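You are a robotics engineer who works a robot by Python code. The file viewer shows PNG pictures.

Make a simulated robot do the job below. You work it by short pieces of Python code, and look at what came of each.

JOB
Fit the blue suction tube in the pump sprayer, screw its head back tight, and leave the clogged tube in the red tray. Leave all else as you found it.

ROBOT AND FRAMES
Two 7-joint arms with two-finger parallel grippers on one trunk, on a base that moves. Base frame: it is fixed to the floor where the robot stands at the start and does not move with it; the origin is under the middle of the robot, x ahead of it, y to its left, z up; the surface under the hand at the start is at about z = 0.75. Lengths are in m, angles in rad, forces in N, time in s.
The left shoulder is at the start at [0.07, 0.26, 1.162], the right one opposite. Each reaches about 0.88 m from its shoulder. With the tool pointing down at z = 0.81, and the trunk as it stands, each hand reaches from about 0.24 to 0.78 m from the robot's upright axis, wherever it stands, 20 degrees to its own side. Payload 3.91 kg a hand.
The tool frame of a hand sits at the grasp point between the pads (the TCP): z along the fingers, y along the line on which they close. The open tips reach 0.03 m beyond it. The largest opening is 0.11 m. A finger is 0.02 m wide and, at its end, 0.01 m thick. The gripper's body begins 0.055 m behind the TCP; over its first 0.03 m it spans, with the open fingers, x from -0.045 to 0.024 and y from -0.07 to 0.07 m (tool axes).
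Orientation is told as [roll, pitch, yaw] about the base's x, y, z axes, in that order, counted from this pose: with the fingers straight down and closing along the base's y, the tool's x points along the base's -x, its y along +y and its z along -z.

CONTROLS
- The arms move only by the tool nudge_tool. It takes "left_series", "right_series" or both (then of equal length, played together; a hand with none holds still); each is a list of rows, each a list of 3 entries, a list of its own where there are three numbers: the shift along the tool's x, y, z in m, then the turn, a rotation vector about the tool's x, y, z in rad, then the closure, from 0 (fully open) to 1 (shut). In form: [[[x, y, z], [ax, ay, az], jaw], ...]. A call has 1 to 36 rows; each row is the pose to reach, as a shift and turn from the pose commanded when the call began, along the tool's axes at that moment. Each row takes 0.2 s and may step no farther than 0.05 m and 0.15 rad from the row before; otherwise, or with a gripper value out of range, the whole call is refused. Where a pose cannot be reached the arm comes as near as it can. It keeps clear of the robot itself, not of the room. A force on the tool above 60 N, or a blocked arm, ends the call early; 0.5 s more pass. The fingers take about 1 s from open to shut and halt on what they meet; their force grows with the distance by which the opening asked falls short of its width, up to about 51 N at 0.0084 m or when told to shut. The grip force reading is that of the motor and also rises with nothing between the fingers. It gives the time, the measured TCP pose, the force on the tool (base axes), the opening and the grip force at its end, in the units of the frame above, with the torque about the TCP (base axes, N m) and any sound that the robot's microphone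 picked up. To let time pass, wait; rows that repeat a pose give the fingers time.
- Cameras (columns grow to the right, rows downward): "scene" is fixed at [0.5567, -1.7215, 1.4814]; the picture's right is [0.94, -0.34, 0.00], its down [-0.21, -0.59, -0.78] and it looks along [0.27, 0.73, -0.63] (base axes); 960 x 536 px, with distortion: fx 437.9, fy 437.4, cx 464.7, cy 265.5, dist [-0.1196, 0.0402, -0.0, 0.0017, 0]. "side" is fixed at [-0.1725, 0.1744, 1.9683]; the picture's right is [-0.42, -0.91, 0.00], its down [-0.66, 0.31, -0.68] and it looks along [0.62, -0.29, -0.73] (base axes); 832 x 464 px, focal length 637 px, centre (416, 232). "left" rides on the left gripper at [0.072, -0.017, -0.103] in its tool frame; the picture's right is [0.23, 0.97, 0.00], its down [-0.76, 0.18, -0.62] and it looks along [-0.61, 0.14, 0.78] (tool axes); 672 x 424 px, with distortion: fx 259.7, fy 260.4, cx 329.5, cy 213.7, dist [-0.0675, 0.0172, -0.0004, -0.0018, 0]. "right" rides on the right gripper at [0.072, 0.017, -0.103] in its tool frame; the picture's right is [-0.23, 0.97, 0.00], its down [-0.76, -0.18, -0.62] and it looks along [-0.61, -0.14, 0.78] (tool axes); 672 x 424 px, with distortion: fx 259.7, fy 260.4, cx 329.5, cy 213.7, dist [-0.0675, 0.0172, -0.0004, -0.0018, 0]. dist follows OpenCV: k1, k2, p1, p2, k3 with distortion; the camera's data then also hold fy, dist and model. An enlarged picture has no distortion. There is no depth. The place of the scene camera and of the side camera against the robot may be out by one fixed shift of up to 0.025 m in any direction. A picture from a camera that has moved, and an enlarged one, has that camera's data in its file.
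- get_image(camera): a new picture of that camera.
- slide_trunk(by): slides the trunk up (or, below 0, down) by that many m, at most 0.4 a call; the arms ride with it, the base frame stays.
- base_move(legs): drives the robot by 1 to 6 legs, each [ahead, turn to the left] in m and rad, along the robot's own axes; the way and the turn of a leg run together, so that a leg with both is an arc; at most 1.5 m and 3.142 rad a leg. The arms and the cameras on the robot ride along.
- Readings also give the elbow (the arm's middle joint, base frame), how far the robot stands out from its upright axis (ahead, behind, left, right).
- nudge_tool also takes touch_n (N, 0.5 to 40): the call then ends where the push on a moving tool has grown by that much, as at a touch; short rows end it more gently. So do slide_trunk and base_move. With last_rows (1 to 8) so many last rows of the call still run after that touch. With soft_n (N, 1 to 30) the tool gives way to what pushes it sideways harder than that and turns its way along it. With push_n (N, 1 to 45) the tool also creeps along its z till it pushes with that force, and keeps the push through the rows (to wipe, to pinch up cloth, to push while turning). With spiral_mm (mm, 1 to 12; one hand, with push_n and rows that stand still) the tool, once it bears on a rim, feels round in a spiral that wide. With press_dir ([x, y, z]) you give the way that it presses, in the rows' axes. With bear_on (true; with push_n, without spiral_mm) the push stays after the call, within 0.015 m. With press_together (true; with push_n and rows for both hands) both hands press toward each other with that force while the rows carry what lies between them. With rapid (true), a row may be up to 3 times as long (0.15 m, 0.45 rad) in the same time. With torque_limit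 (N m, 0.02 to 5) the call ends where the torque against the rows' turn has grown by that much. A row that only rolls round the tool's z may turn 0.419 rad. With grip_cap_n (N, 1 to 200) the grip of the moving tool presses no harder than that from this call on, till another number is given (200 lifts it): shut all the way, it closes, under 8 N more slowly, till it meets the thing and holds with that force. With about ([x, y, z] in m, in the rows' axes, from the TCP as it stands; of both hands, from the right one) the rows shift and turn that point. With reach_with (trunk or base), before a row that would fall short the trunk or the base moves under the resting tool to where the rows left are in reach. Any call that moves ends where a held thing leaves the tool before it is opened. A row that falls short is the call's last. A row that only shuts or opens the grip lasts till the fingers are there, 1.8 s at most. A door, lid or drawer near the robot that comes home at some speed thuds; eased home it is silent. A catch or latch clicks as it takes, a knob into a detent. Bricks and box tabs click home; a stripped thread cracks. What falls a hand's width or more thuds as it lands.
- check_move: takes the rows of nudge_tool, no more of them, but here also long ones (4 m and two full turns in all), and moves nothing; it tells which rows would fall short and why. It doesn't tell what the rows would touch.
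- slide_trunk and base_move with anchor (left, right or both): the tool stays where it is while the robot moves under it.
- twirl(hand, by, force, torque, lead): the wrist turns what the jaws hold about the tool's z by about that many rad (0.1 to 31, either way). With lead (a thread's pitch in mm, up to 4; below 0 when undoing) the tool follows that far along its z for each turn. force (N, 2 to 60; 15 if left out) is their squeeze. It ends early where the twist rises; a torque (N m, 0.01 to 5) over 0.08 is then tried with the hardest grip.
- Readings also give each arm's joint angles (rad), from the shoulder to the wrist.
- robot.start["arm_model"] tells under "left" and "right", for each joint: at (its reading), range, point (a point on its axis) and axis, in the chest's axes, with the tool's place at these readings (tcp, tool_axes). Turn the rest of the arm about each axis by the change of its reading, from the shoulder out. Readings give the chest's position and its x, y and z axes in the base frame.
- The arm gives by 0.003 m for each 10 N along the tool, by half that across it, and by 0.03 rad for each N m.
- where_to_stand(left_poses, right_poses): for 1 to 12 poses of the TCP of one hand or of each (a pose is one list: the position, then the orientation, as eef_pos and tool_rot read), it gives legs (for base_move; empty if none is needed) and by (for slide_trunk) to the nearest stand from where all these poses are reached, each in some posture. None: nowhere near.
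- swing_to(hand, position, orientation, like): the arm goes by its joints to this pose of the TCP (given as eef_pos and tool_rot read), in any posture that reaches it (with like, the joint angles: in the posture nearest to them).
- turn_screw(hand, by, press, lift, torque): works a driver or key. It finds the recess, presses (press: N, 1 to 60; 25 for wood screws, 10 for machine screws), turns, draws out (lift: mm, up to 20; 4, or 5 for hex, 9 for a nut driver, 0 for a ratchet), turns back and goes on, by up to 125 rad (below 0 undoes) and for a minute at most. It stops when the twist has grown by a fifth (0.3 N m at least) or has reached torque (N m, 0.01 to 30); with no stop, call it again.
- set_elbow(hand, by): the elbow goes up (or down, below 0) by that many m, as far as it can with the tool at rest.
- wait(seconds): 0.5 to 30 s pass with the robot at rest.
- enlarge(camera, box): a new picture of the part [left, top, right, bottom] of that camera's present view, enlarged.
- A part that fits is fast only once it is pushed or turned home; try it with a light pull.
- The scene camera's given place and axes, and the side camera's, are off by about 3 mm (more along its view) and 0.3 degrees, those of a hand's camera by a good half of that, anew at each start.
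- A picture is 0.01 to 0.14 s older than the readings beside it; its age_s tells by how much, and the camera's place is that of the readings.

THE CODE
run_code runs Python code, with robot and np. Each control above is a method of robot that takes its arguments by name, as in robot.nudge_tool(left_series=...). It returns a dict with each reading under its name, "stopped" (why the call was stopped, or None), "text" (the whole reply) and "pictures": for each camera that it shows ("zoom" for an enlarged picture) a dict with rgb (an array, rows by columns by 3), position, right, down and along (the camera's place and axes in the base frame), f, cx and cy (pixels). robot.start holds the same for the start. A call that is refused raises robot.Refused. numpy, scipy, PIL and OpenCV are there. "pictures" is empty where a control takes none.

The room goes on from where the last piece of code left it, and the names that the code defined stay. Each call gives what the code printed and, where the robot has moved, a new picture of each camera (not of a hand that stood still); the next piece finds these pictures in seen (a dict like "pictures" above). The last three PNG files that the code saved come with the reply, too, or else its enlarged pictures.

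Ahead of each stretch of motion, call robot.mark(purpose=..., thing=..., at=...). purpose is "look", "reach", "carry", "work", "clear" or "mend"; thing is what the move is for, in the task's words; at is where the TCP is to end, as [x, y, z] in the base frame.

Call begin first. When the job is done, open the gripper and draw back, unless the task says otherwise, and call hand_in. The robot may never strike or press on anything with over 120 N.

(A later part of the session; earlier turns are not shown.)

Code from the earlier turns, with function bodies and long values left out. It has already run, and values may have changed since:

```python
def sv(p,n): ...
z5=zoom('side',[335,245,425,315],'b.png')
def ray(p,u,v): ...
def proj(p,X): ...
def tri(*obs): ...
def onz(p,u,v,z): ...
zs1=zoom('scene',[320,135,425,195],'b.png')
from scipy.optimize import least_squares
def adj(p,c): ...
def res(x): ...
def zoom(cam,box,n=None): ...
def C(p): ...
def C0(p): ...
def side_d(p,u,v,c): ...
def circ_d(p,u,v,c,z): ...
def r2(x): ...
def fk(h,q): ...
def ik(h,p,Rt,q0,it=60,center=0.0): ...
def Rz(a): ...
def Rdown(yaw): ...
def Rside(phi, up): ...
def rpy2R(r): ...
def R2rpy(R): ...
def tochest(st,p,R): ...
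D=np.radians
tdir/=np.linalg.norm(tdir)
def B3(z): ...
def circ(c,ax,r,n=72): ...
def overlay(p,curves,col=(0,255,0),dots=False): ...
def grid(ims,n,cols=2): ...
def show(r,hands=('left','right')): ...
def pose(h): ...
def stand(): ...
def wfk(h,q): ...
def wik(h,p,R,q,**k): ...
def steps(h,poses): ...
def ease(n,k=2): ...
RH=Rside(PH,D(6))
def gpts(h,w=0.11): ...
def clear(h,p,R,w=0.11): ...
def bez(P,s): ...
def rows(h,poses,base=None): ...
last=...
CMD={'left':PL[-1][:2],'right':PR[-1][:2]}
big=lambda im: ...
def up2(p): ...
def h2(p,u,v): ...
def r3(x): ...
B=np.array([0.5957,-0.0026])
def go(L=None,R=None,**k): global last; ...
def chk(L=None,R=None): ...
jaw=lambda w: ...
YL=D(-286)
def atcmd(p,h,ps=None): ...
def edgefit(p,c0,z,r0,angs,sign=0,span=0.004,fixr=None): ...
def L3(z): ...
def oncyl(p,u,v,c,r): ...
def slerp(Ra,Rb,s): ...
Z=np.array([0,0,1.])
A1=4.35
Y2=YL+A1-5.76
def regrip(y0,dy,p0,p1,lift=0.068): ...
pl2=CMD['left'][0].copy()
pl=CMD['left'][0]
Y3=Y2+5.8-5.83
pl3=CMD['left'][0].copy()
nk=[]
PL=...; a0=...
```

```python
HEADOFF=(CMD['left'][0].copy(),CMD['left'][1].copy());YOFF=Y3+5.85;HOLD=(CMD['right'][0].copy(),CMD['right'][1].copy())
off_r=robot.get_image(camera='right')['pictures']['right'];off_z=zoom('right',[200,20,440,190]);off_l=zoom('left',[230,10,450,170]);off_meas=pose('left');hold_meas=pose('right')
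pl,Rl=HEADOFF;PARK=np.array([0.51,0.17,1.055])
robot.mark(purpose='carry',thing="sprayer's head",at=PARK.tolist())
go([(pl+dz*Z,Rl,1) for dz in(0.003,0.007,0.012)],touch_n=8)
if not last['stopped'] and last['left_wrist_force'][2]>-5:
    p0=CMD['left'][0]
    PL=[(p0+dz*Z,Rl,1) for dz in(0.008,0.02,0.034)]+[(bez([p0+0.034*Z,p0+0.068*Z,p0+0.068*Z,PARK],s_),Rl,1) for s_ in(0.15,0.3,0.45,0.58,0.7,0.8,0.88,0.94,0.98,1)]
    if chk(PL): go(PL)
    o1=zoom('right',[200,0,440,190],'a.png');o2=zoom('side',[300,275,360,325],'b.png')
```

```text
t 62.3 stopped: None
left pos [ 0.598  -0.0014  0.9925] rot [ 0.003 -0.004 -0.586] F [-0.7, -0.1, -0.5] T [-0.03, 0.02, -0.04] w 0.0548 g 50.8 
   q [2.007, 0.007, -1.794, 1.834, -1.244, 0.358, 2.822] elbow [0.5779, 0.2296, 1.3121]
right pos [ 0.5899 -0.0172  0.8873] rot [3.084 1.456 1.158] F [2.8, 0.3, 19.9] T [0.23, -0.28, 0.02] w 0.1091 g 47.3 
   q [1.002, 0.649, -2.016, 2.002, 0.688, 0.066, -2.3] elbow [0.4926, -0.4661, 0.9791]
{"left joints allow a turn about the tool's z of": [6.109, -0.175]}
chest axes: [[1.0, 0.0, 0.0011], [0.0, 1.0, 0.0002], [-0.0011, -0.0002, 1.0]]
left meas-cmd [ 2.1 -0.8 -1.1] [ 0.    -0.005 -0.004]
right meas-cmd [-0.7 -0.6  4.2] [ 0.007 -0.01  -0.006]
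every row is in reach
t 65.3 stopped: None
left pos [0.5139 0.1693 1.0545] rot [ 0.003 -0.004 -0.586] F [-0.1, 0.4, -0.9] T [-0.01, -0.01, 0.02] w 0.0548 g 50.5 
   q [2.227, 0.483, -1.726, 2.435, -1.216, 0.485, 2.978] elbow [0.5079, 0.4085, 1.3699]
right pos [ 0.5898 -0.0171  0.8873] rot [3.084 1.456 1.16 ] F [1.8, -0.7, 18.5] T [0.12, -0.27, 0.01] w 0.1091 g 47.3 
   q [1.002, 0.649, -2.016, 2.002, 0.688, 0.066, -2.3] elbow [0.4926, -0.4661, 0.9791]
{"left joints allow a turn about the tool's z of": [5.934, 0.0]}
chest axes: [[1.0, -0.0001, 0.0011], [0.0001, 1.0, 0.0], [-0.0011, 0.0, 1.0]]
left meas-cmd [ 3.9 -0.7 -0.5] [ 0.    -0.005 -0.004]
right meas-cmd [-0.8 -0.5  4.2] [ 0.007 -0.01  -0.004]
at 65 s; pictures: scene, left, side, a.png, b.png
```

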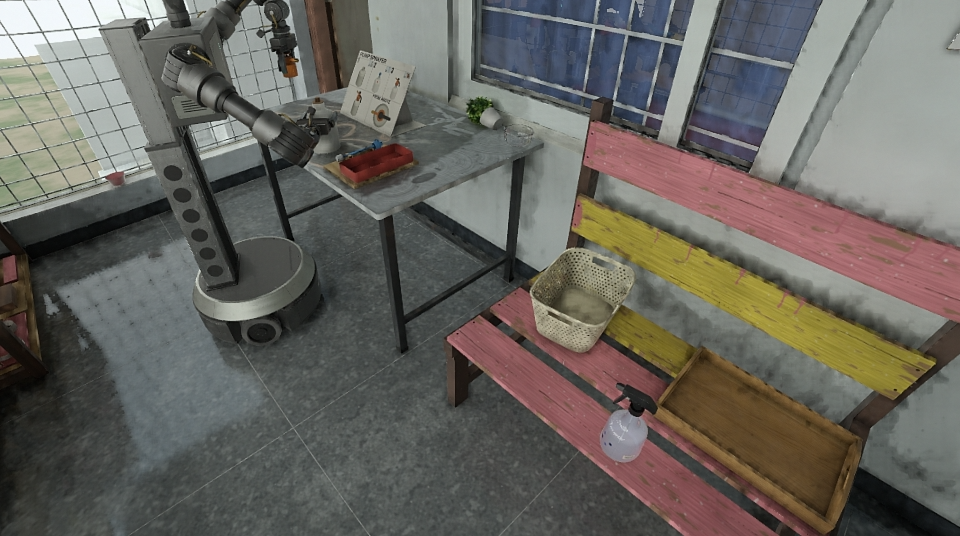

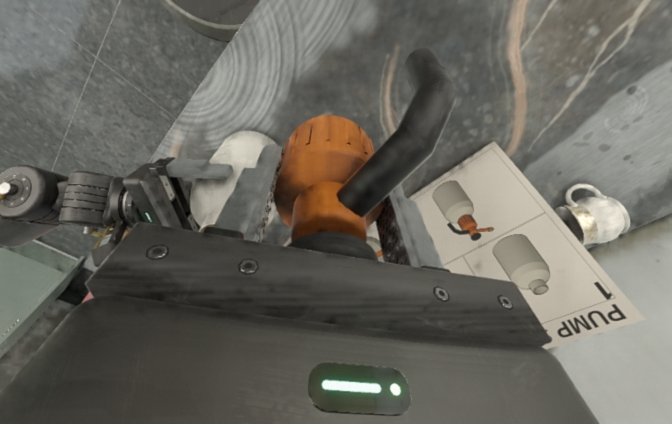

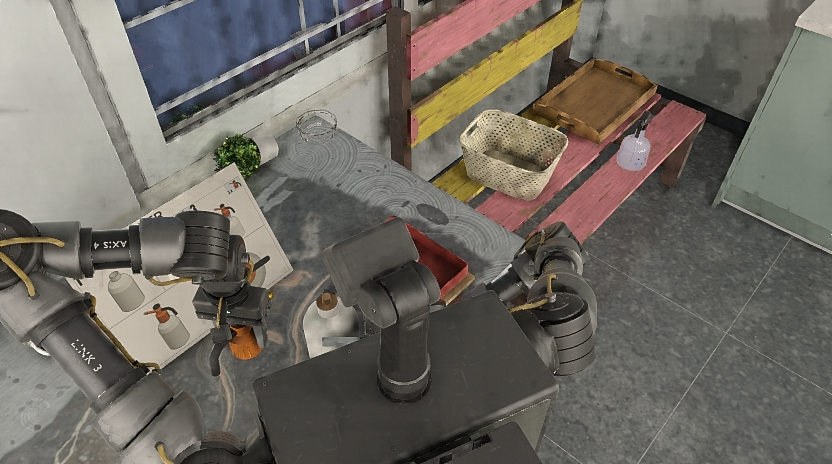

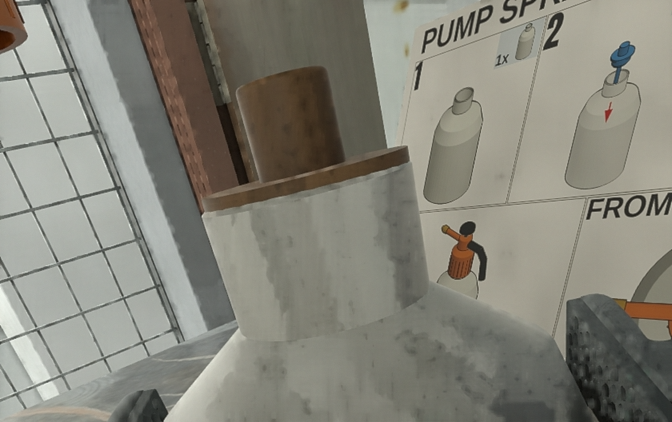

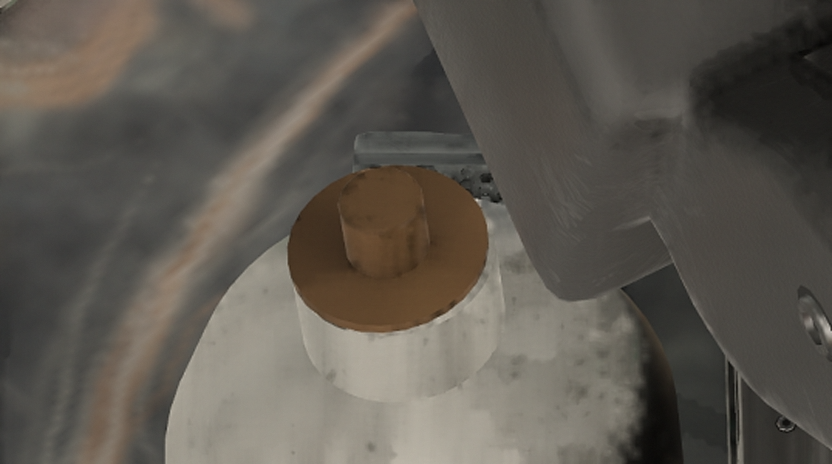

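```python
o1m=atcmd(o1,'right',pose('right'));print(o1['position'],o1m['position'])
def r4(x):
    c=x[:2]
    r=[side_d(o1m,u,v,c)-x[2] for u,v in[(204,225),(236,322),(412,170),(428,272)]]
    r+=[side_d(C0(o2),u,v,c)-x[2] for u,v in[(296,305),(301,335),(500,260),(504,310)]]
    return 1000*np.array(r)
s=least_squares(r4,[*B,.022]);print(s.x,np.round(s.fun,2));BN=s.x[:2]
for nm,uv in [('rimL',(202,213)),('rimR',(411,163)),('flL',(205,197)),('flR',(407,146)),('nubL',(237,92)),('nubR',(327,71)),('neckL',(238,331)),('neckR',(429,283))]:
    o,d=ray(o1m,*uv); t=((BN-o[:2])@d[:2])/(d[:2]@d[:2]); X=o+t*d; print(nm,round(np.linalg.norm(X[:2]-BN),4),round(X[2],4))
x,e,pts=edgefit(C0(o2),BN,0.945,0.021,np.linspace(0,6.28,60));print(x,e)
print('axis in right tool frame',pose('right')[1].T@(np.r_[BN,0.89]-pose('right')[0]))
print('tray floor', [onz(C0(zs1),690,160,z) for z in(0.76,0.763,0.766)])
print('filter end',tri((C0(zs1),176,212),(C0(z5),628,393)))
```

```text
[ 0.5664 -0.1264  0.9479] [ 0.5671 -0.1266  0.9472]
[ 0.596  -0.002   0.0222] [-0.07  0.15 -0.05  0.12 -0.12  0.06  0.33 -0.42]
rimL 0.0217 0.9404
rimR 0.0221 0.9396
flL 0.0201 0.943
flR 0.0218 0.9427
nubL 0.0082 0.9584
nubR 0.0093 0.9579
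neckL 0.0225 0.9159
neckR 0.0222 0.9158
[ 0.5933 -0.0007  0.0213] 0.11168962578115421
axis in right tool frame [0.0008 0.0006 0.0165]
tray floor [array([ 0.848 , -0.1587,  0.76  ]), array([ 0.8467, -0.1653,  0.763 ]), array([ 0.8455, -0.172 ,  0.766 ])]
filter end (array([ 0.6212, -0.1979,  0.7888]), array([0.0001, 0.0001]))
at 65 s; pictures: none, as the robot has not moved
```

```python
dR=np.array([0.0005,0,-0.003]);CMD['right']=(CMD['right'][0]+dR,CMD['right'][1]);HOLD=(HOLD[0]+dR,HOLD[1])
BN=np.array([0.5958,-0.0016]);PN=D(85);RN=Rside(PN,0);OFF=0.017
PNUB=np.r_[BN,0.9555]-OFF*RN[:,2]+0.0005*RN[:,1]
robot.mark(purpose='reach',thing='clogged tube',at=PNUB.tolist())
pr=CMD['right'][0]
go(R=[(pr,RH,0)]+[(pr+dz*Z,RH,0) for dz in(0.005,0.011,0.017)])
o3=zoom('side',[300,275,360,325]);x,e,pts=edgefit(C0(o3),BN,0.945,0.021,np.linspace(0,6.28,60));print('flange',x,e)
if np.linalg.norm(x[:2]-[0.5933,-0.0007])<0.0015 and e<0.3:
    p0=CMD['right'][0]
    PR=[(bez([p0,p0+0.04*Z,PNUB+0.001*Z],s_),slerp(RH,RN,s_),jaw(0.11-0.05*max(0,(s_-0.5)*2))) for s_ in ease(7,2)]
    if chk(R=PR): go(R=PR)
o4=zoom('right',[200,70,460,250],'a.png');o5=zoom('side',[300,275,360,325],'b.png')
```

```text
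t 67.1 stopped: None
left pos [0.5136 0.1681 1.0537] rot [ 0.003 -0.004 -0.586] F [0.1, -0.3, -0.5] T [-0.03, -0.04, -0.01] w 0.0548 g 50.8 
   q [2.225, 0.483, -1.726, 2.436, -1.216, 0.483, 2.979] elbow [0.5079, 0.4085, 1.3699]
right pos [ 0.5927 -0.0165  0.8955] rot [-3.116  1.474  1.245] F [-0.3, 1.0, 0.7] T [0.0, -0.04, 0.07] w 0.1098 g 0.0 
   q [1.023, 0.663, -2.007, 2.035, 0.658, 0.035, -2.286] elbow [0.4935, -0.473, 0.9845]
{"right joints allow a turn about the tool's z of": [5.411, -0.698]}
chest axes: [[1.0, -0.0001, 0.0], [0.0001, 1.0, -0.0001], [0.0, 0.0001, 1.0]]
left meas-cmd [ 3.6 -1.9 -1.3] [ 0.    -0.005 -0.004]
right meas-cmd [ 1.6  0.1 -1.6] [-0.007  0.005 -0.002]
flange [ 0.5933 -0.001   0.022 ] 0.1806109952549352
every row is in reach
t 69.0 stopped: None
left pos [0.5138 0.1679 1.0535] rot [ 0.003 -0.004 -0.586] F [0.2, -0.1, -1.5] T [0.0, 0.0, 0.01] w 0.0548 g 51.1 
   q [2.225, 0.483, -1.726, 2.436, -1.216, 0.482, 2.979] elbow [0.5079, 0.4085, 1.3699]
right pos [ 0.5934 -0.0156  0.9561] rot [-0.462  1.562 -2.126] F [-0.2, 0.7, -0.2] T [-0.03, 0.03, 0.01] w 0.0599 g 0.1 
   q [1.325, 0.71, -2.033, 2.079, 0.391, 0.157, -2.032] elbow [0.5264, -0.4832, 1.0724]
{"right joints allow a turn about the tool's z of": [5.061, -1.047]}
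chest axes: [[1.0, 0.0, -0.0002], [0.0, 1.0, 0.0], [0.0002, 0.0, 1.0]]
left meas-cmd [ 3.8 -2.1 -1.5] [ 0.    -0.005 -0.004]
right meas-cmd [-1.4  3.  -0.4] [-0.007  0.005 -0.006]
at 69 s; pictures: scene, right, side, a.png, b.png
```

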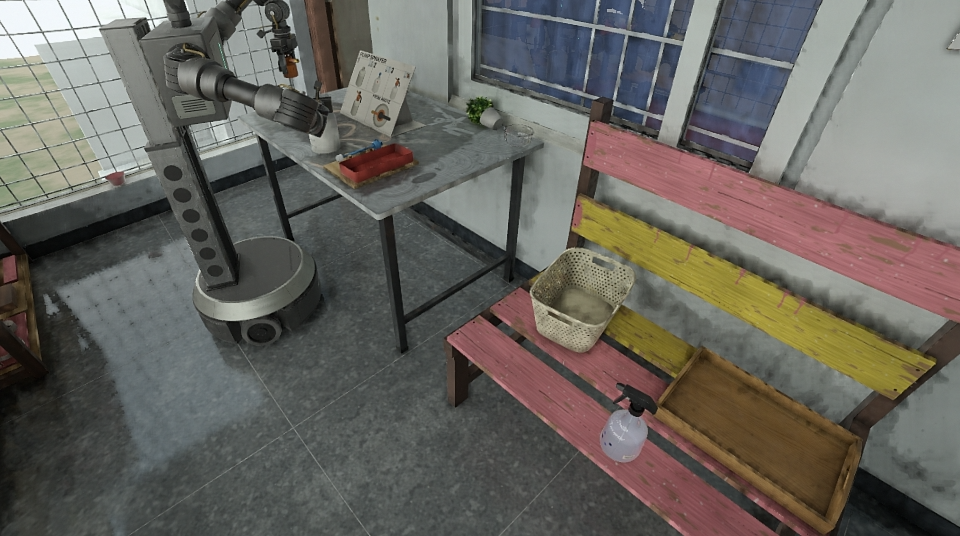

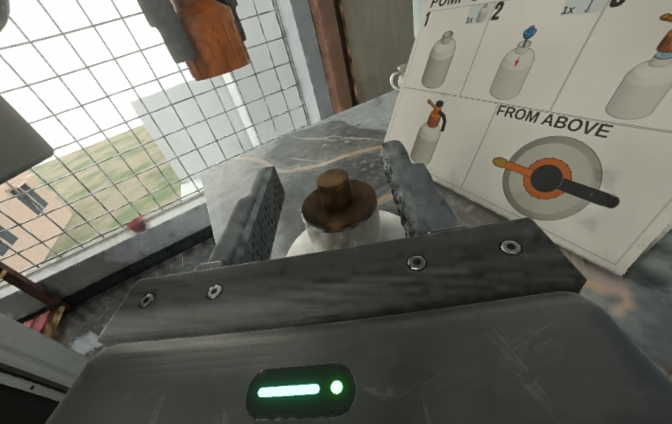

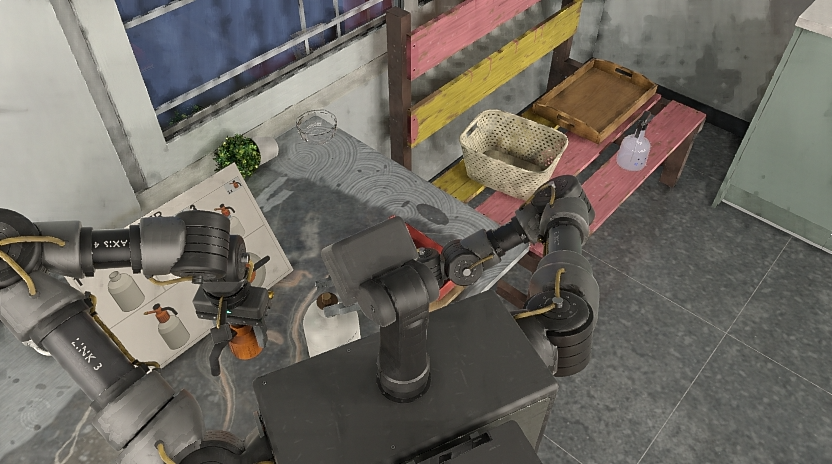

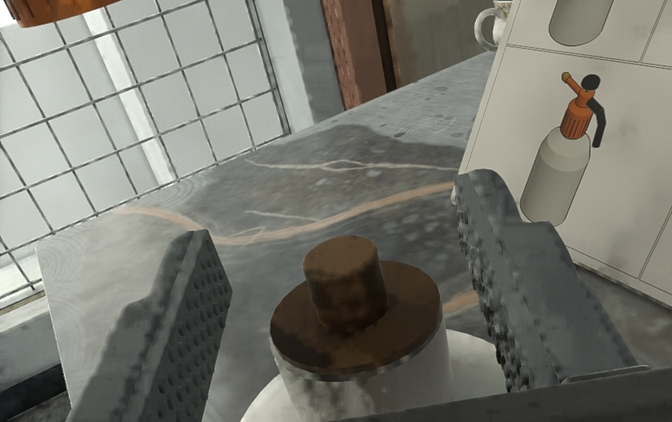

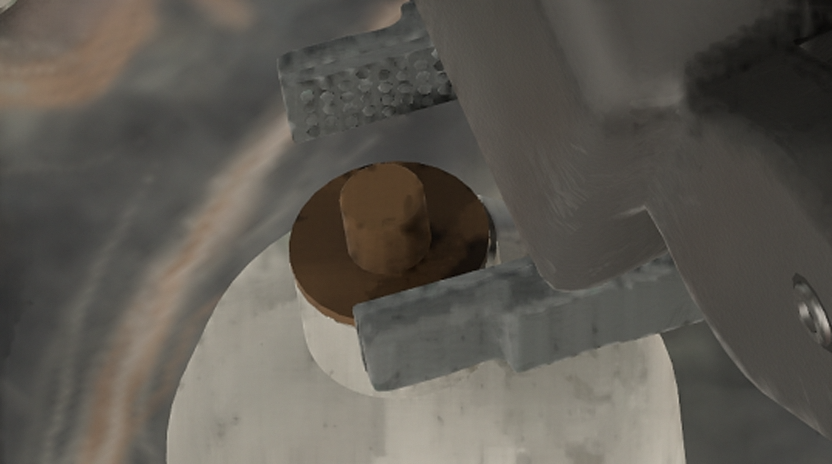

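```python
I3=np.eye(3)
def intool(p,h='right'): return atcmd(p,h,(np.zeros(3),I3))
def fingers(w): return [np.array([[sx*0.01,sy*w/2,z] for sx,z in((1,-0.03),(1,0.03),(-1,0.03),(-1,-0.03))]) for sy in(-1,1)]
x,R=pose('right');o4m=atcmd(o4,'right',(x,R))
f1,e,pts=edgefit(o4m,BN,0.943,0.021,np.linspace(-0.3,3.4,50),span=0.005);print('flange',f1,e)
n1,e,pts2=edgefit(o4m,f1[:2],0.9575,0.0087,np.linspace(0,3.2,30),span=0.004);print('nub',n1,e)
f2,e,pts3=edgefit(C0(o5),BN,0.943,0.021,np.linspace(0,6.28,60));print('side',f2,e)
print('in tool',R.T@(np.r_[f1[:2],0.943]-x))
F=[f@R.T+x for f in fingers(0.06)];cc=[circ([*f1[:2],z],Z,r) for z,r in((0.943,0.021),(0.958,0.0087),(0.943,0.0087),(0.94,0.022))]
grid([overlay(up2(o4m),F+cc)],'a.png',1);grid([overlay(C0(o5),F+cc)],'b.png',1)
```

```text
flange [0.5968 0.0009 0.0215] 0.06516516591189951
nub [0.5968 0.003  0.0087] 0.11191055345971361
side [ 0.595  -0.0016  0.0219] 0.3076727043356022
in tool [-0.013   0.0019  0.0168]
at 69 s; pictures: a.png, b.png
```

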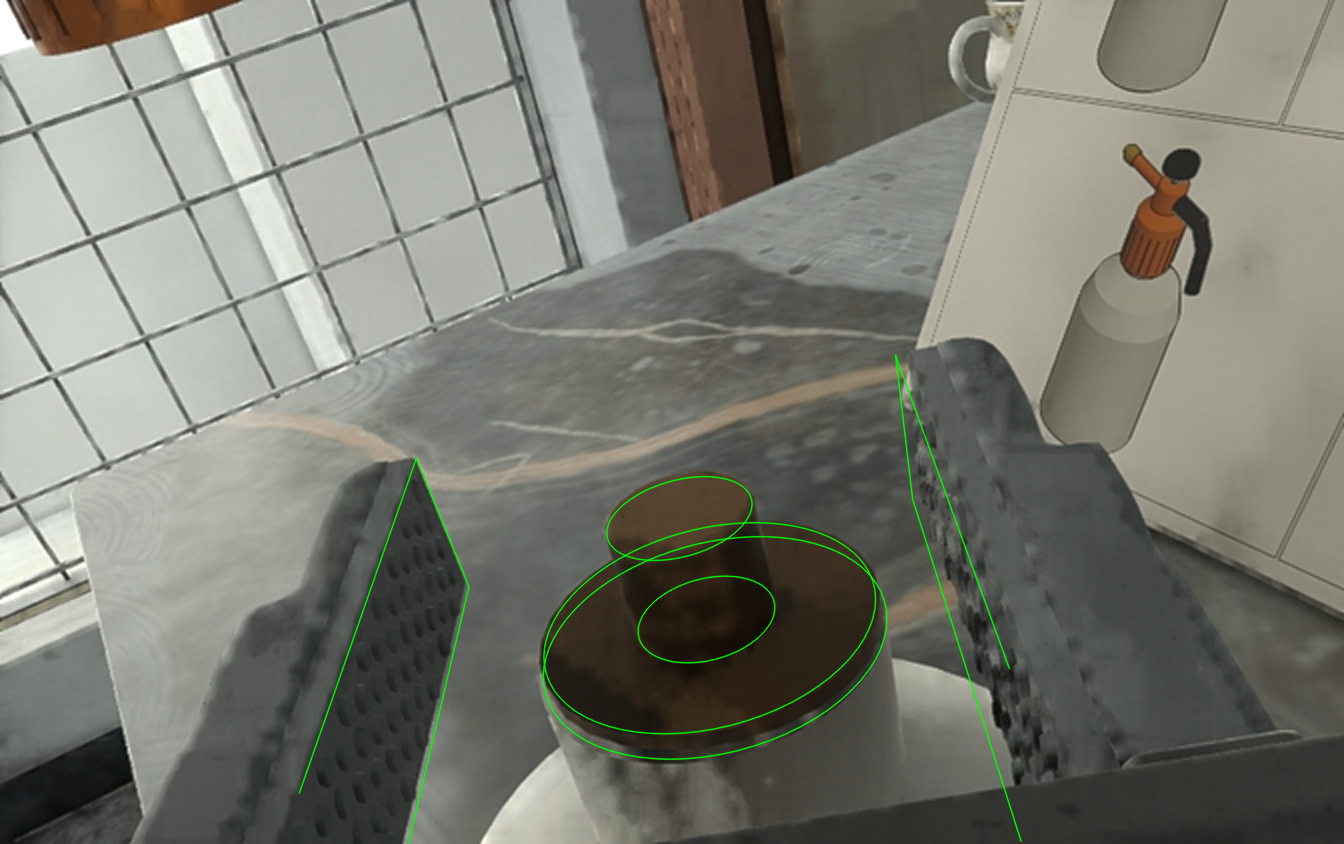

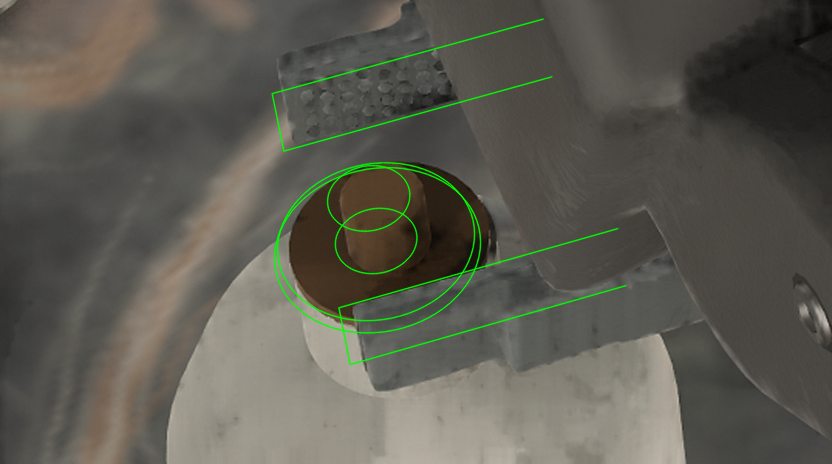

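```python
p0=CMD['right'][0];PG=p0+0.0014*RN[:,1]-0.001*Z
go(R=[(PG,RN,jaw(0.04)),(PG,RN,1),(PG,RN,1)],grip_cap_n=40)
g1=zoom('right',[230,100,430,250]);NUBGRIP=(PG.copy(),RN.copy());nub_meas=pose('right')
assert 0.013<last['right_width']<0.02
robot.mark(purpose='work',thing='clogged tube',at=(PG+0.2*Z).tolist())
go(R=[(PG+dz*Z,RN,1) for dz in(0.002,0.006,0.012,0.02)])
g2=zoom('right',[230,100,430,250]);g3=zoom('side',[300,275,360,325]);grid([g1['rgb'],g2['rgb'],g3['rgb']],'a.png')
```

```text
t 70.9 stopped: None
left pos [0.5138 0.168  1.0535] rot [ 0.003 -0.004 -0.586] F [0.4, 0.9, -0.1] T [0.01, 0.0, 0.04] w 0.0548 g 50.5 
   q [2.225, 0.483, -1.726, 2.436, -1.216, 0.482, 2.979] elbow [0.5079, 0.4085, 1.3699]
right pos [ 0.5958 -0.018   0.9559] rot [-0.53   1.56  -2.189] F [-0.3, -0.3, 0.1] T [-0.02, 0.04, 0.03] w 0.016 g 40.4 
   q [1.323, 0.709, -2.032, 2.07, 0.391, 0.166, -2.028] elbow [0.5264, -0.4832, 1.0724]
{'left_mean force': [0.11, 0.26, -1.0], 'right_mean force': [-0.07, -0.25, 0.47], "right joints allow a turn about the tool's z of": [5.061, -1.047]}
chest axes: [[1.0, 0.0, -0.0002], [0.0, 1.0, 0.0], [0.0002, 0.0, 1.0]]
left meas-cmd [ 3.8 -2.  -1.5] [ 0.    -0.005 -0.004]
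right meas-cmd [-0.4  0.7  0.4] [-0.009  0.006 -0.001]
t 72.1 stopped: None
left pos [0.5138 0.1681 1.0534] rot [ 0.003 -0.004 -0.586] F [1.3, 0.0, -1.0] T [-0.03, -0.02, 0.01] w 0.0548 g 51.1 
   q [2.225, 0.483, -1.726, 2.436, -1.216, 0.482, 2.979] elbow [0.5079, 0.4085, 1.3699]
right pos [ 0.5964 -0.0186  0.9741] rot [-0.504  1.562 -2.166] F [0.7, -0.3, -0.1] T [-0.02, 0.01, -0.01] w 0.016 g 40.5 
   q [1.356, 0.723, -2.014, 2.103, 0.368, 0.143, -2.0] elbow [0.5246, -0.4894, 1.0834]
{"right joints allow a turn about the tool's z of": [5.061, -1.047]}
chest axes: [[1.0, 0.0, -0.0002], [0.0, 1.0, -0.0001], [0.0002, 0.0001, 1.0]]
left meas-cmd [ 3.8 -1.9 -1.6] [ 0.    -0.005 -0.004]
right meas-cmd [ 0.2  0.1 -1.4] [-0.007  0.005 -0.004]
at 72 s; pictures: scene, right, side, a.png
```

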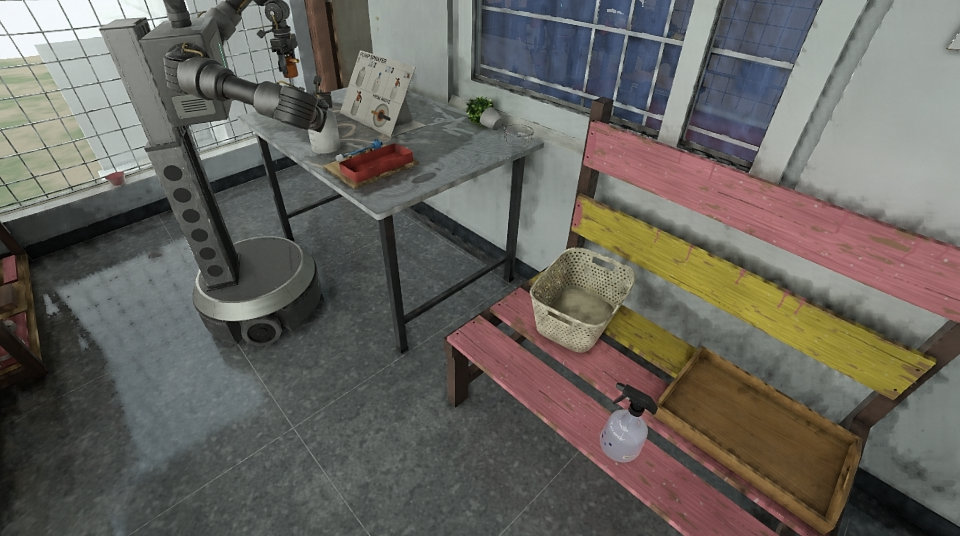

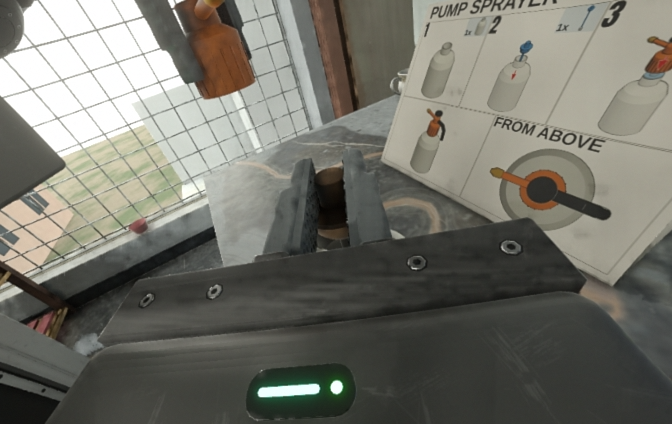

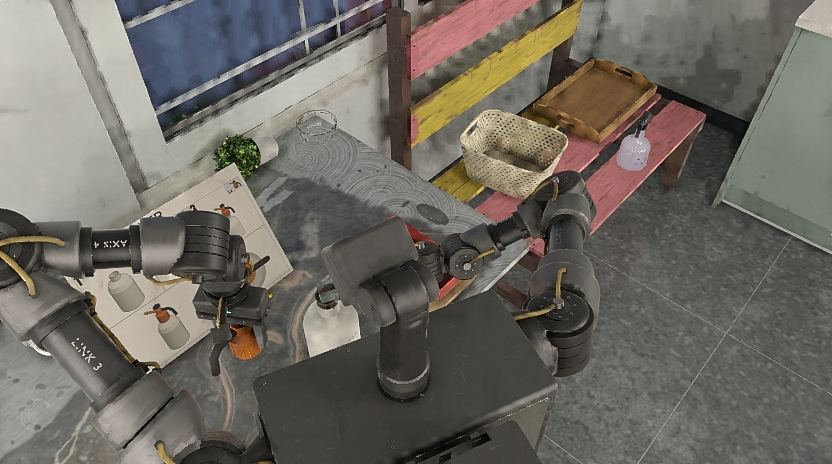

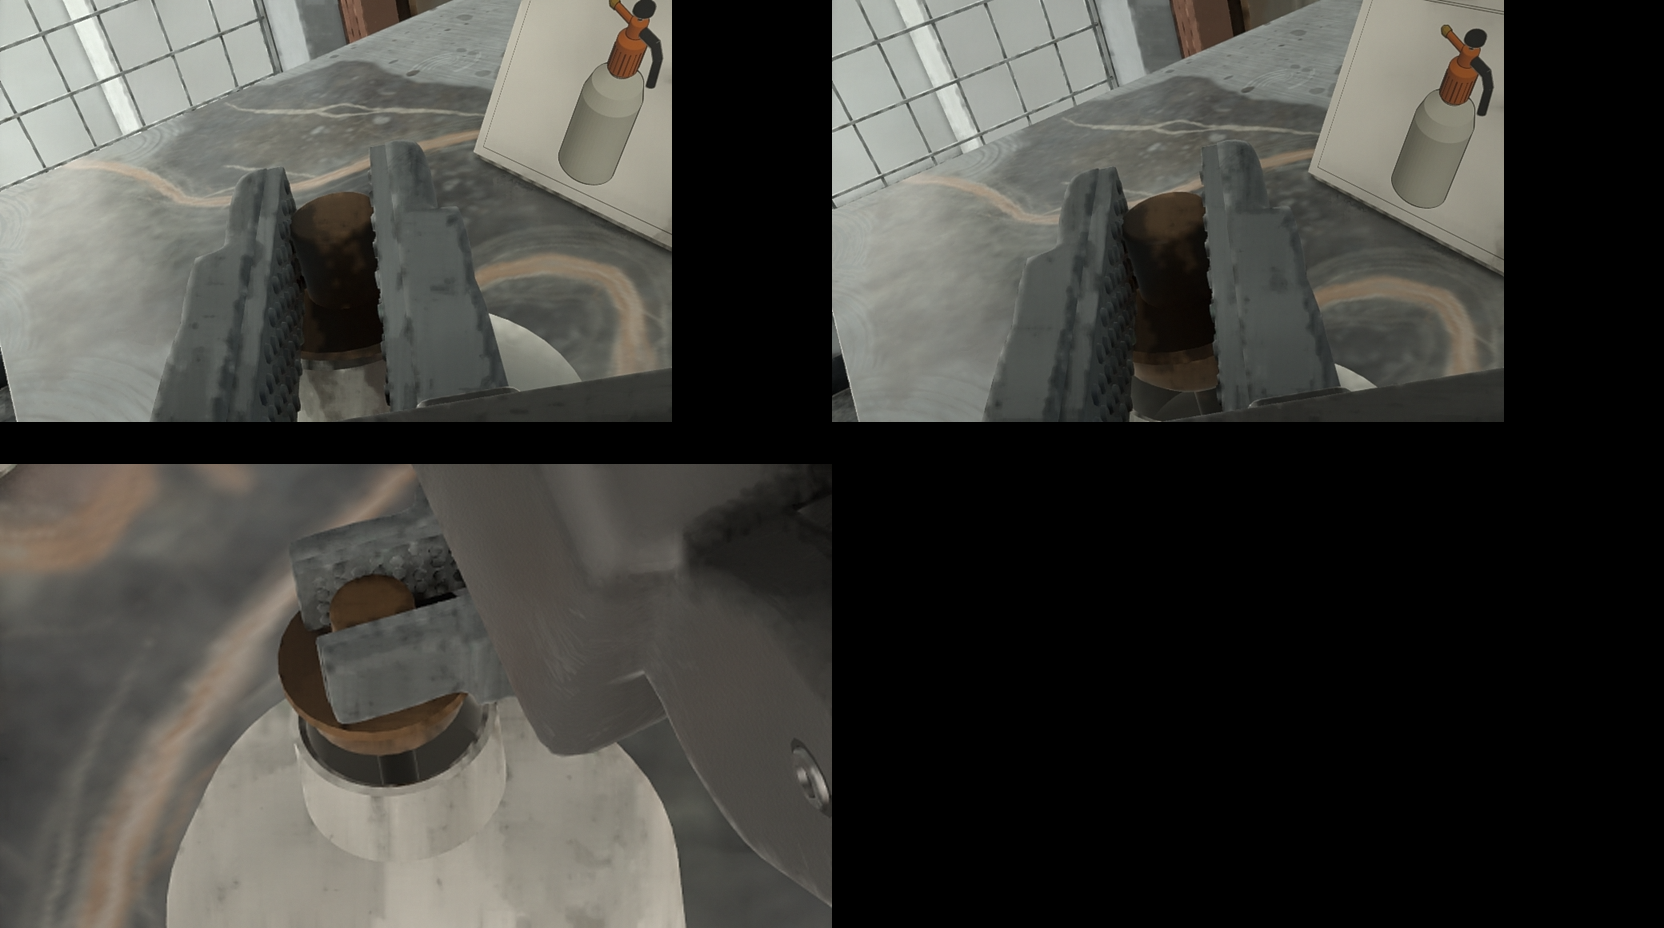

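```python
p0=CMD['right'][0];PTOP=PG+0.2*Z
PR=[(bez([p0,PTOP],s_),RN,1) for s_ in ease(11,2)]
if chk(R=PR): go(R=PR)
t1=zoom('side',[280,225,370,325]);t2=zoom('scene',[280,40,350,120]);t3=zoom('left',[0,100,300,330]);top_meas=pose('right')
grid([t1['rgb'],t2['rgb'],t3['rgb']],'a.png')
TC=np.array([0.7555,-0.2657,0]);RT=Rside(D(23.2),-np.pi/2);PTRAY=TC+0.09*tdir+0.845*Z
def swing(pa,Ra,pb,Rb,ctrl,n,j=1,f=lambda s:s): return [(bez([pa,*ctrl,pb],s_),slerp(Ra,Rb,f(s_)),j) for s_ in ease(n,2)]
PR=swing(PTOP,RN,PTRAY,RT,[np.array([0.68,-0.10,1.16]),PTRAY+0.12*Z],20,f=lambda s:min(1,s/0.92))
q=np.array(last['right_joint angles']);print(steps('right',PR))
for p,R,j in PR:
    q,e,m=wik('right',p,R,q);f=p+R@[-0.195,0,0.016];print(p,'filter',f,round(np.linalg.norm(f[:2]-BN),3),np.round(q,2),round(e,4))
chk(R=PR)
```

```text
every row is in reach
t 74.7 stopped: None
left pos [0.5139 0.1682 1.0534] rot [ 0.003 -0.004 -0.586] F [1.0, 0.2, -1.3] T [-0.03, -0.01, -0.02] w 0.0548 g 51.1 
   q [2.231, 0.485, -1.724, 2.435, -1.218, 0.489, 2.978] elbow [0.5084, 0.4101, 1.3682]
right pos [ 0.5982 -0.0157  1.1554] rot [-0.503  1.561 -2.162] F [0.1, 0.0, 0.1] T [0.02, -0.01, 0.06] w 0.016 g 40.5 
   q [1.765, 0.777, -1.864, 2.26, 0.201, 0.017, -1.56] elbow [0.5153, -0.5028, 1.2072]
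{"right joints allow a turn about the tool's z of": [4.538, -1.396]}
chest axes: [[1.0, 0.0, -0.0002], [0.0, 1.0, -0.0002], [0.0002, 0.0002, 1.0]]
left meas-cmd [ 3.9 -1.8 -1.6] [ 0.    -0.005 -0.004]
right meas-cmd [ 2.   3.  -0.1] [-0.008  0.005 -0.001]
[0.03  0.111]
[ 0.6009 -0.0233  1.1555] filter [ 0.5988 -0.0125  0.9602] 0.011 [ 1.78  0.8  -1.87  2.26  0.18  0.02 -1.53] 0.0
[ 0.6108 -0.0327  1.1544] filter [ 0.6013 -0.0322  0.959 ] 0.031 [ 1.83  0.82 -1.88  2.25  0.12  0.03 -1.46] 0.0
[ 0.6266 -0.0474  1.15  ] filter [ 0.6055 -0.0617  0.956 ] 0.061 [ 1.9   0.84 -1.9   2.23  0.03  0.04 -1.36] 0.0
[ 0.6432 -0.0626  1.1424] filter [ 0.6099 -0.0909  0.9517] 0.09 [ 1.95  0.85 -1.92  2.19 -0.06  0.07 -1.28] 0.0
[ 0.6606 -0.0782  1.132 ] filter [ 0.6145 -0.1196  0.9463] 0.119 [ 2.    0.85 -1.95  2.15 -0.15  0.11 -1.22] 0.0
[ 0.6783 -0.094   1.119 ] filter [ 0.6193 -0.1473  0.9402] 0.148 [ 2.03  0.83 -1.98  2.1  -0.23  0.14 -1.17] 0.0
[ 0.6962 -0.1098  1.1037] filter [ 0.6242 -0.1737  0.9334] 0.174 [ 2.06  0.81 -2.01  2.04 -0.3   0.18 -1.13] 0.0
[ 0.7141 -0.1254  1.0864] filter [ 0.629  -0.1985  0.9261] 0.2 [ 2.07  0.79 -2.04  1.98 -0.38  0.21 -1.1 ] 0.0
[ 0.7317 -0.1406  1.0674] filter [ 0.6337 -0.2214  0.9186] 0.223 [ 2.08  0.75 -2.08  1.91 -0.44  0.24 -1.08] 0.0
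[ 0.7487 -0.1552  1.0469] filter [ 0.6382 -0.2422  0.9109] 0.244 [ 2.08  0.7  -2.11  1.84 -0.5   0.28 -1.06] 0.0
[ 0.765  -0.169   1.0253] filter [ 0.6425 -0.2605  0.9032] 0.263 [ 2.07  0.65 -2.15  1.76 -0.56  0.31 -1.05] 0.0
[ 0.7802 -0.182   1.0029] filter [ 0.6464 -0.2761  0.8956] 0.279 [ 2.05  0.59 -2.19  1.67 -0.62  0.34 -1.04] 0.0
[ 0.7942 -0.1938  0.9798] filter [ 0.6498 -0.2888  0.8882] 0.292 [ 2.02  0.52 -2.23  1.57 -0.67  0.37 -1.02] 0.0
[ 0.8067 -0.2043  0.9565] filter [ 0.6527 -0.2984  0.881 ] 0.302 [ 1.99  0.45 -2.27  1.47 -0.72  0.41 -1.01] 0.0
[ 0.8175 -0.2133  0.9331] filter [ 0.6548 -0.3047  0.8743] 0.309 [ 1.95  0.37 -2.31  1.35 -0.77  0.46 -1.  ] 0.0
[ 0.8263 -0.2206  0.91  ] filter [ 0.6562 -0.3077  0.8679] 0.312 [ 1.9   0.28 -2.36  1.23 -0.82  0.52 -1.  ] 0.0
[ 0.8329 -0.2261  0.8874] filter [ 0.6565 -0.307   0.8621] 0.311 [ 1.84  0.19 -2.42  1.08 -0.88  0.59 -1.  ] 0.0001
[ 0.837  -0.2295  0.8656] filter [ 0.6577 -0.3063  0.8496] 0.311 [ 1.79  0.13 -2.48  0.97 -0.9   0.64 -1.  ] 0.0
[ 0.8382 -0.2305  0.8517] filter [ 0.659  -0.3074  0.8357] 0.312 [ 1.76  0.12 -2.48  0.95 -0.88  0.64 -1.01] 0.0
[ 0.8384 -0.2307  0.845 ] filter [ 0.6592 -0.3075  0.829 ] 0.312 [ 1.74  0.12 -2.48  0.94 -0.87  0.63 -1.01] 0.0001
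every row is in reach
at 75 s; pictures: scene, right, side, a.png
```

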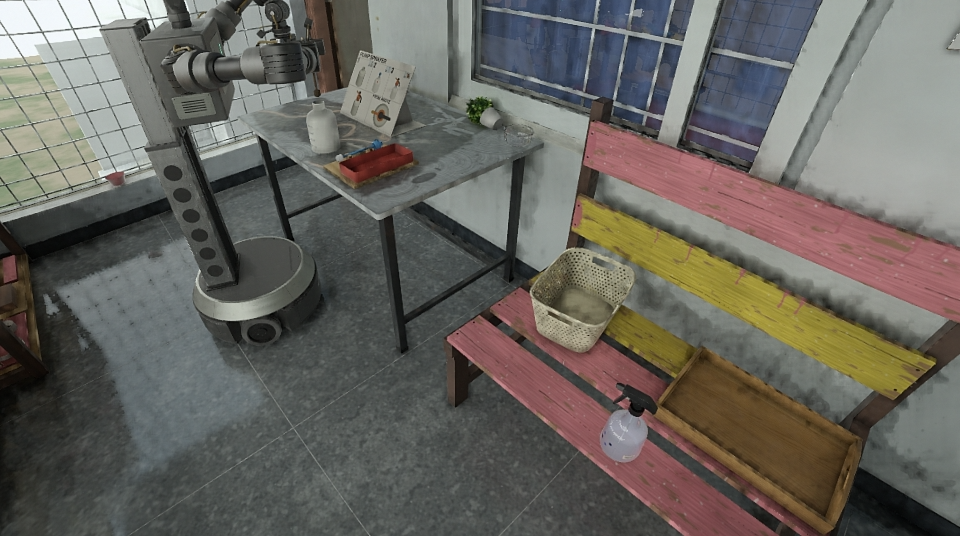

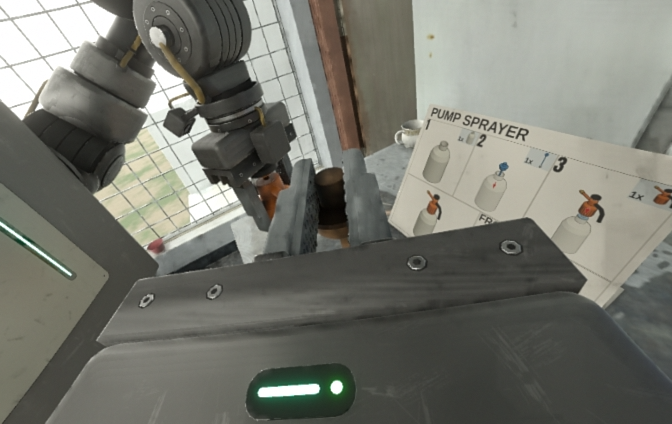

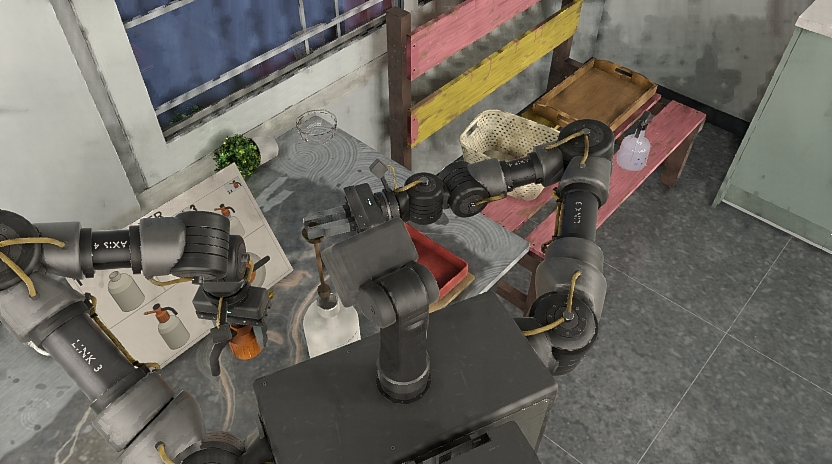

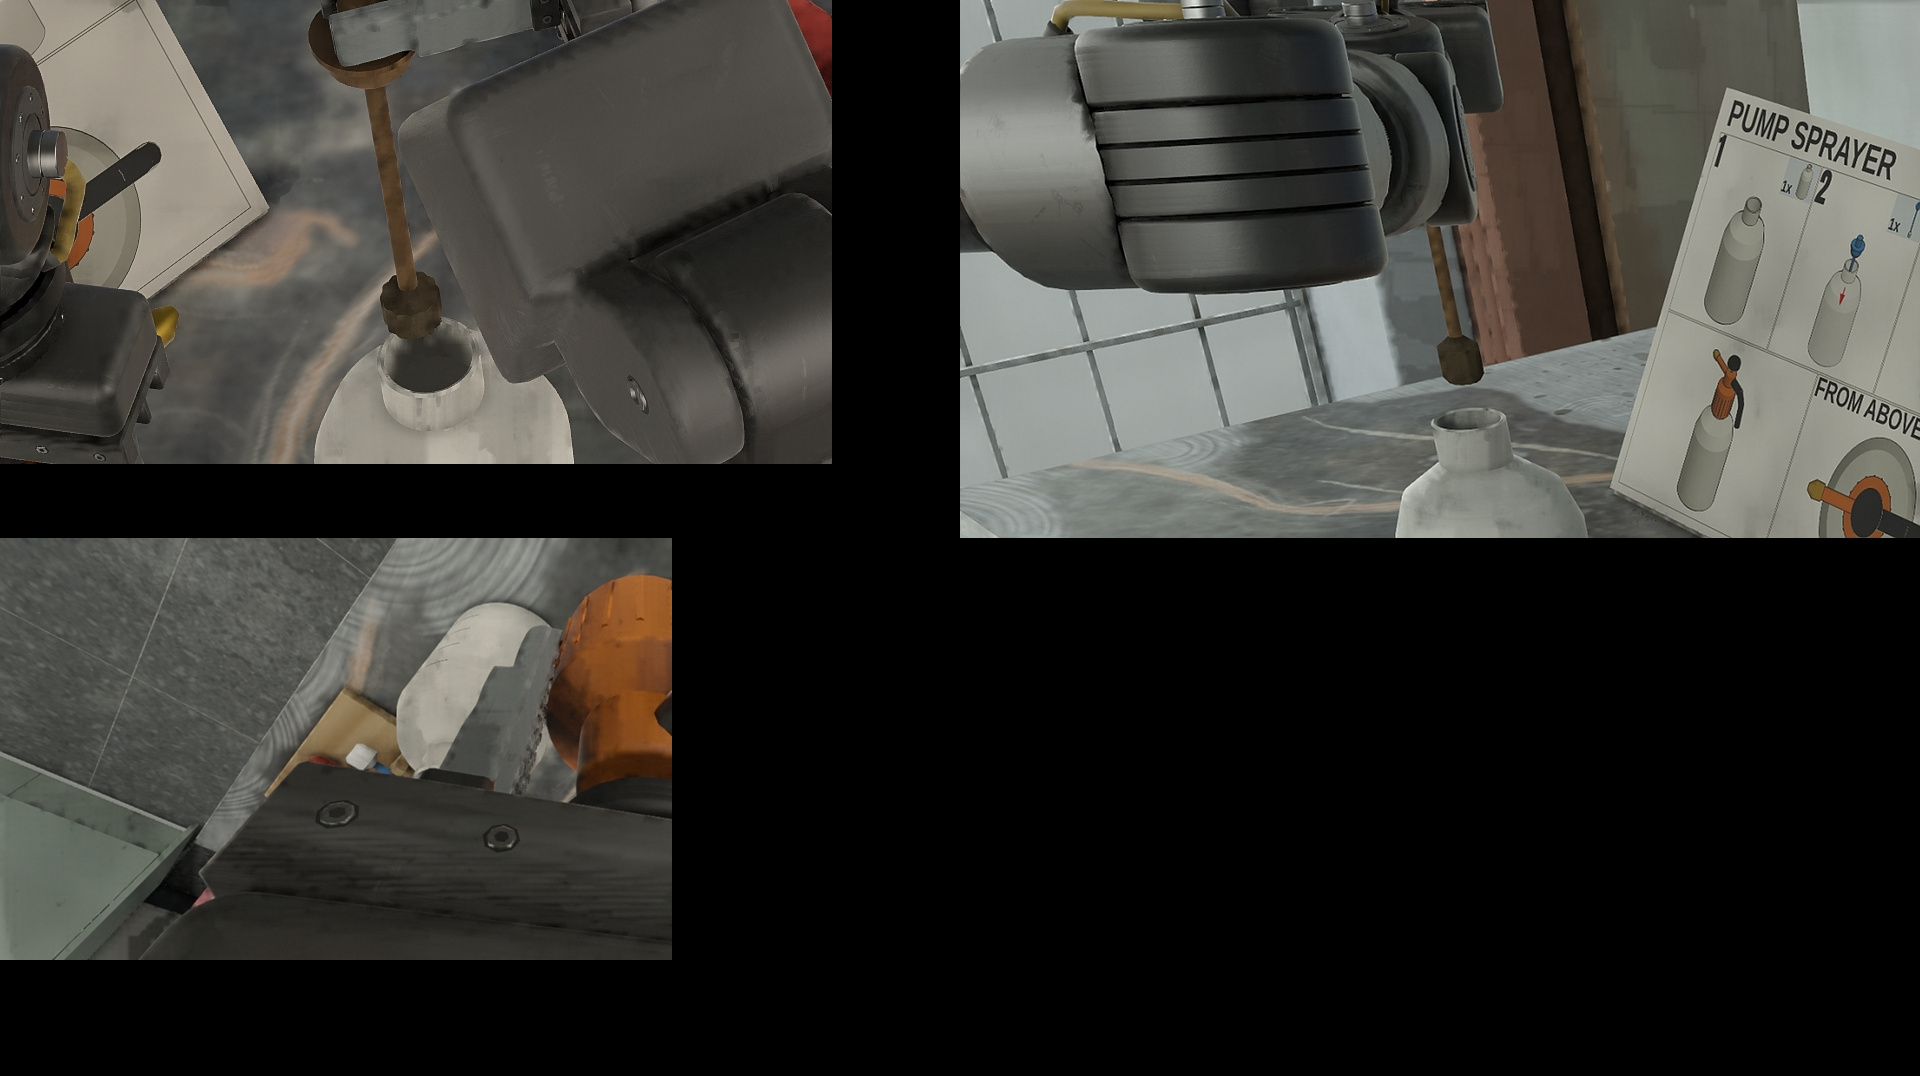

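```python
print('filter',tri((C0(t1),411,305),(C0(t2),500,360)),'neck',tri((C0(t1),429,357),(C0(t2),508,419)))
robot.mark(purpose='carry',thing='clogged tube',at=(TC+0.09*tdir+0.8*Z).tolist())
go(R=PR)
u1=zoom('scene',[320,110,430,195],'a.png');u2=zoom('side',[380,190,490,310],'b.png')
```

```text
filter (array([0.5976, 0.0008, 0.9756]), array([0.0005, 0.0005])) neck (array([ 0.5946, -0.0023,  0.9418]), array([0.0009, 0.0009]))
t 79.2 stopped: None
left pos [0.514  0.1683 1.0537] rot [ 0.003 -0.004 -0.586] F [0.5, -0.7, -1.3] T [-0.03, -0.03, -0.02] w 0.0548 g 51.4 
   q [2.229, 0.485, -1.724, 2.435, -1.216, 0.487, 2.978] elbow [0.5084, 0.4101, 1.3682]
right pos [ 0.8367 -0.2326  0.8459] rot [ 0.008 -0.006 -2.743] F [-0.2, -0.4, -0.1] T [0.05, -0.01, 0.0] w 0.016 g 40.8 
   q [1.665, 0.15, -2.229, 0.82, -1.141, 0.49, -1.223] elbow [0.6064, -0.2928, 1.1755]
{"right joints allow a turn about the tool's z of": [4.538, -1.92]}
chest axes: [[1.0, 0.0, -0.0003], [0.0, 1.0, -0.0002], [0.0003, 0.0002, 1.0]]
left meas-cmd [ 4.  -1.7 -1.3] [ 0.    -0.005 -0.004]
right meas-cmd [-1.7 -1.9  0.9] [-0.01   0.002 -0.006]
at 79 s; pictures: scene, right, side, a.png, b.png
```

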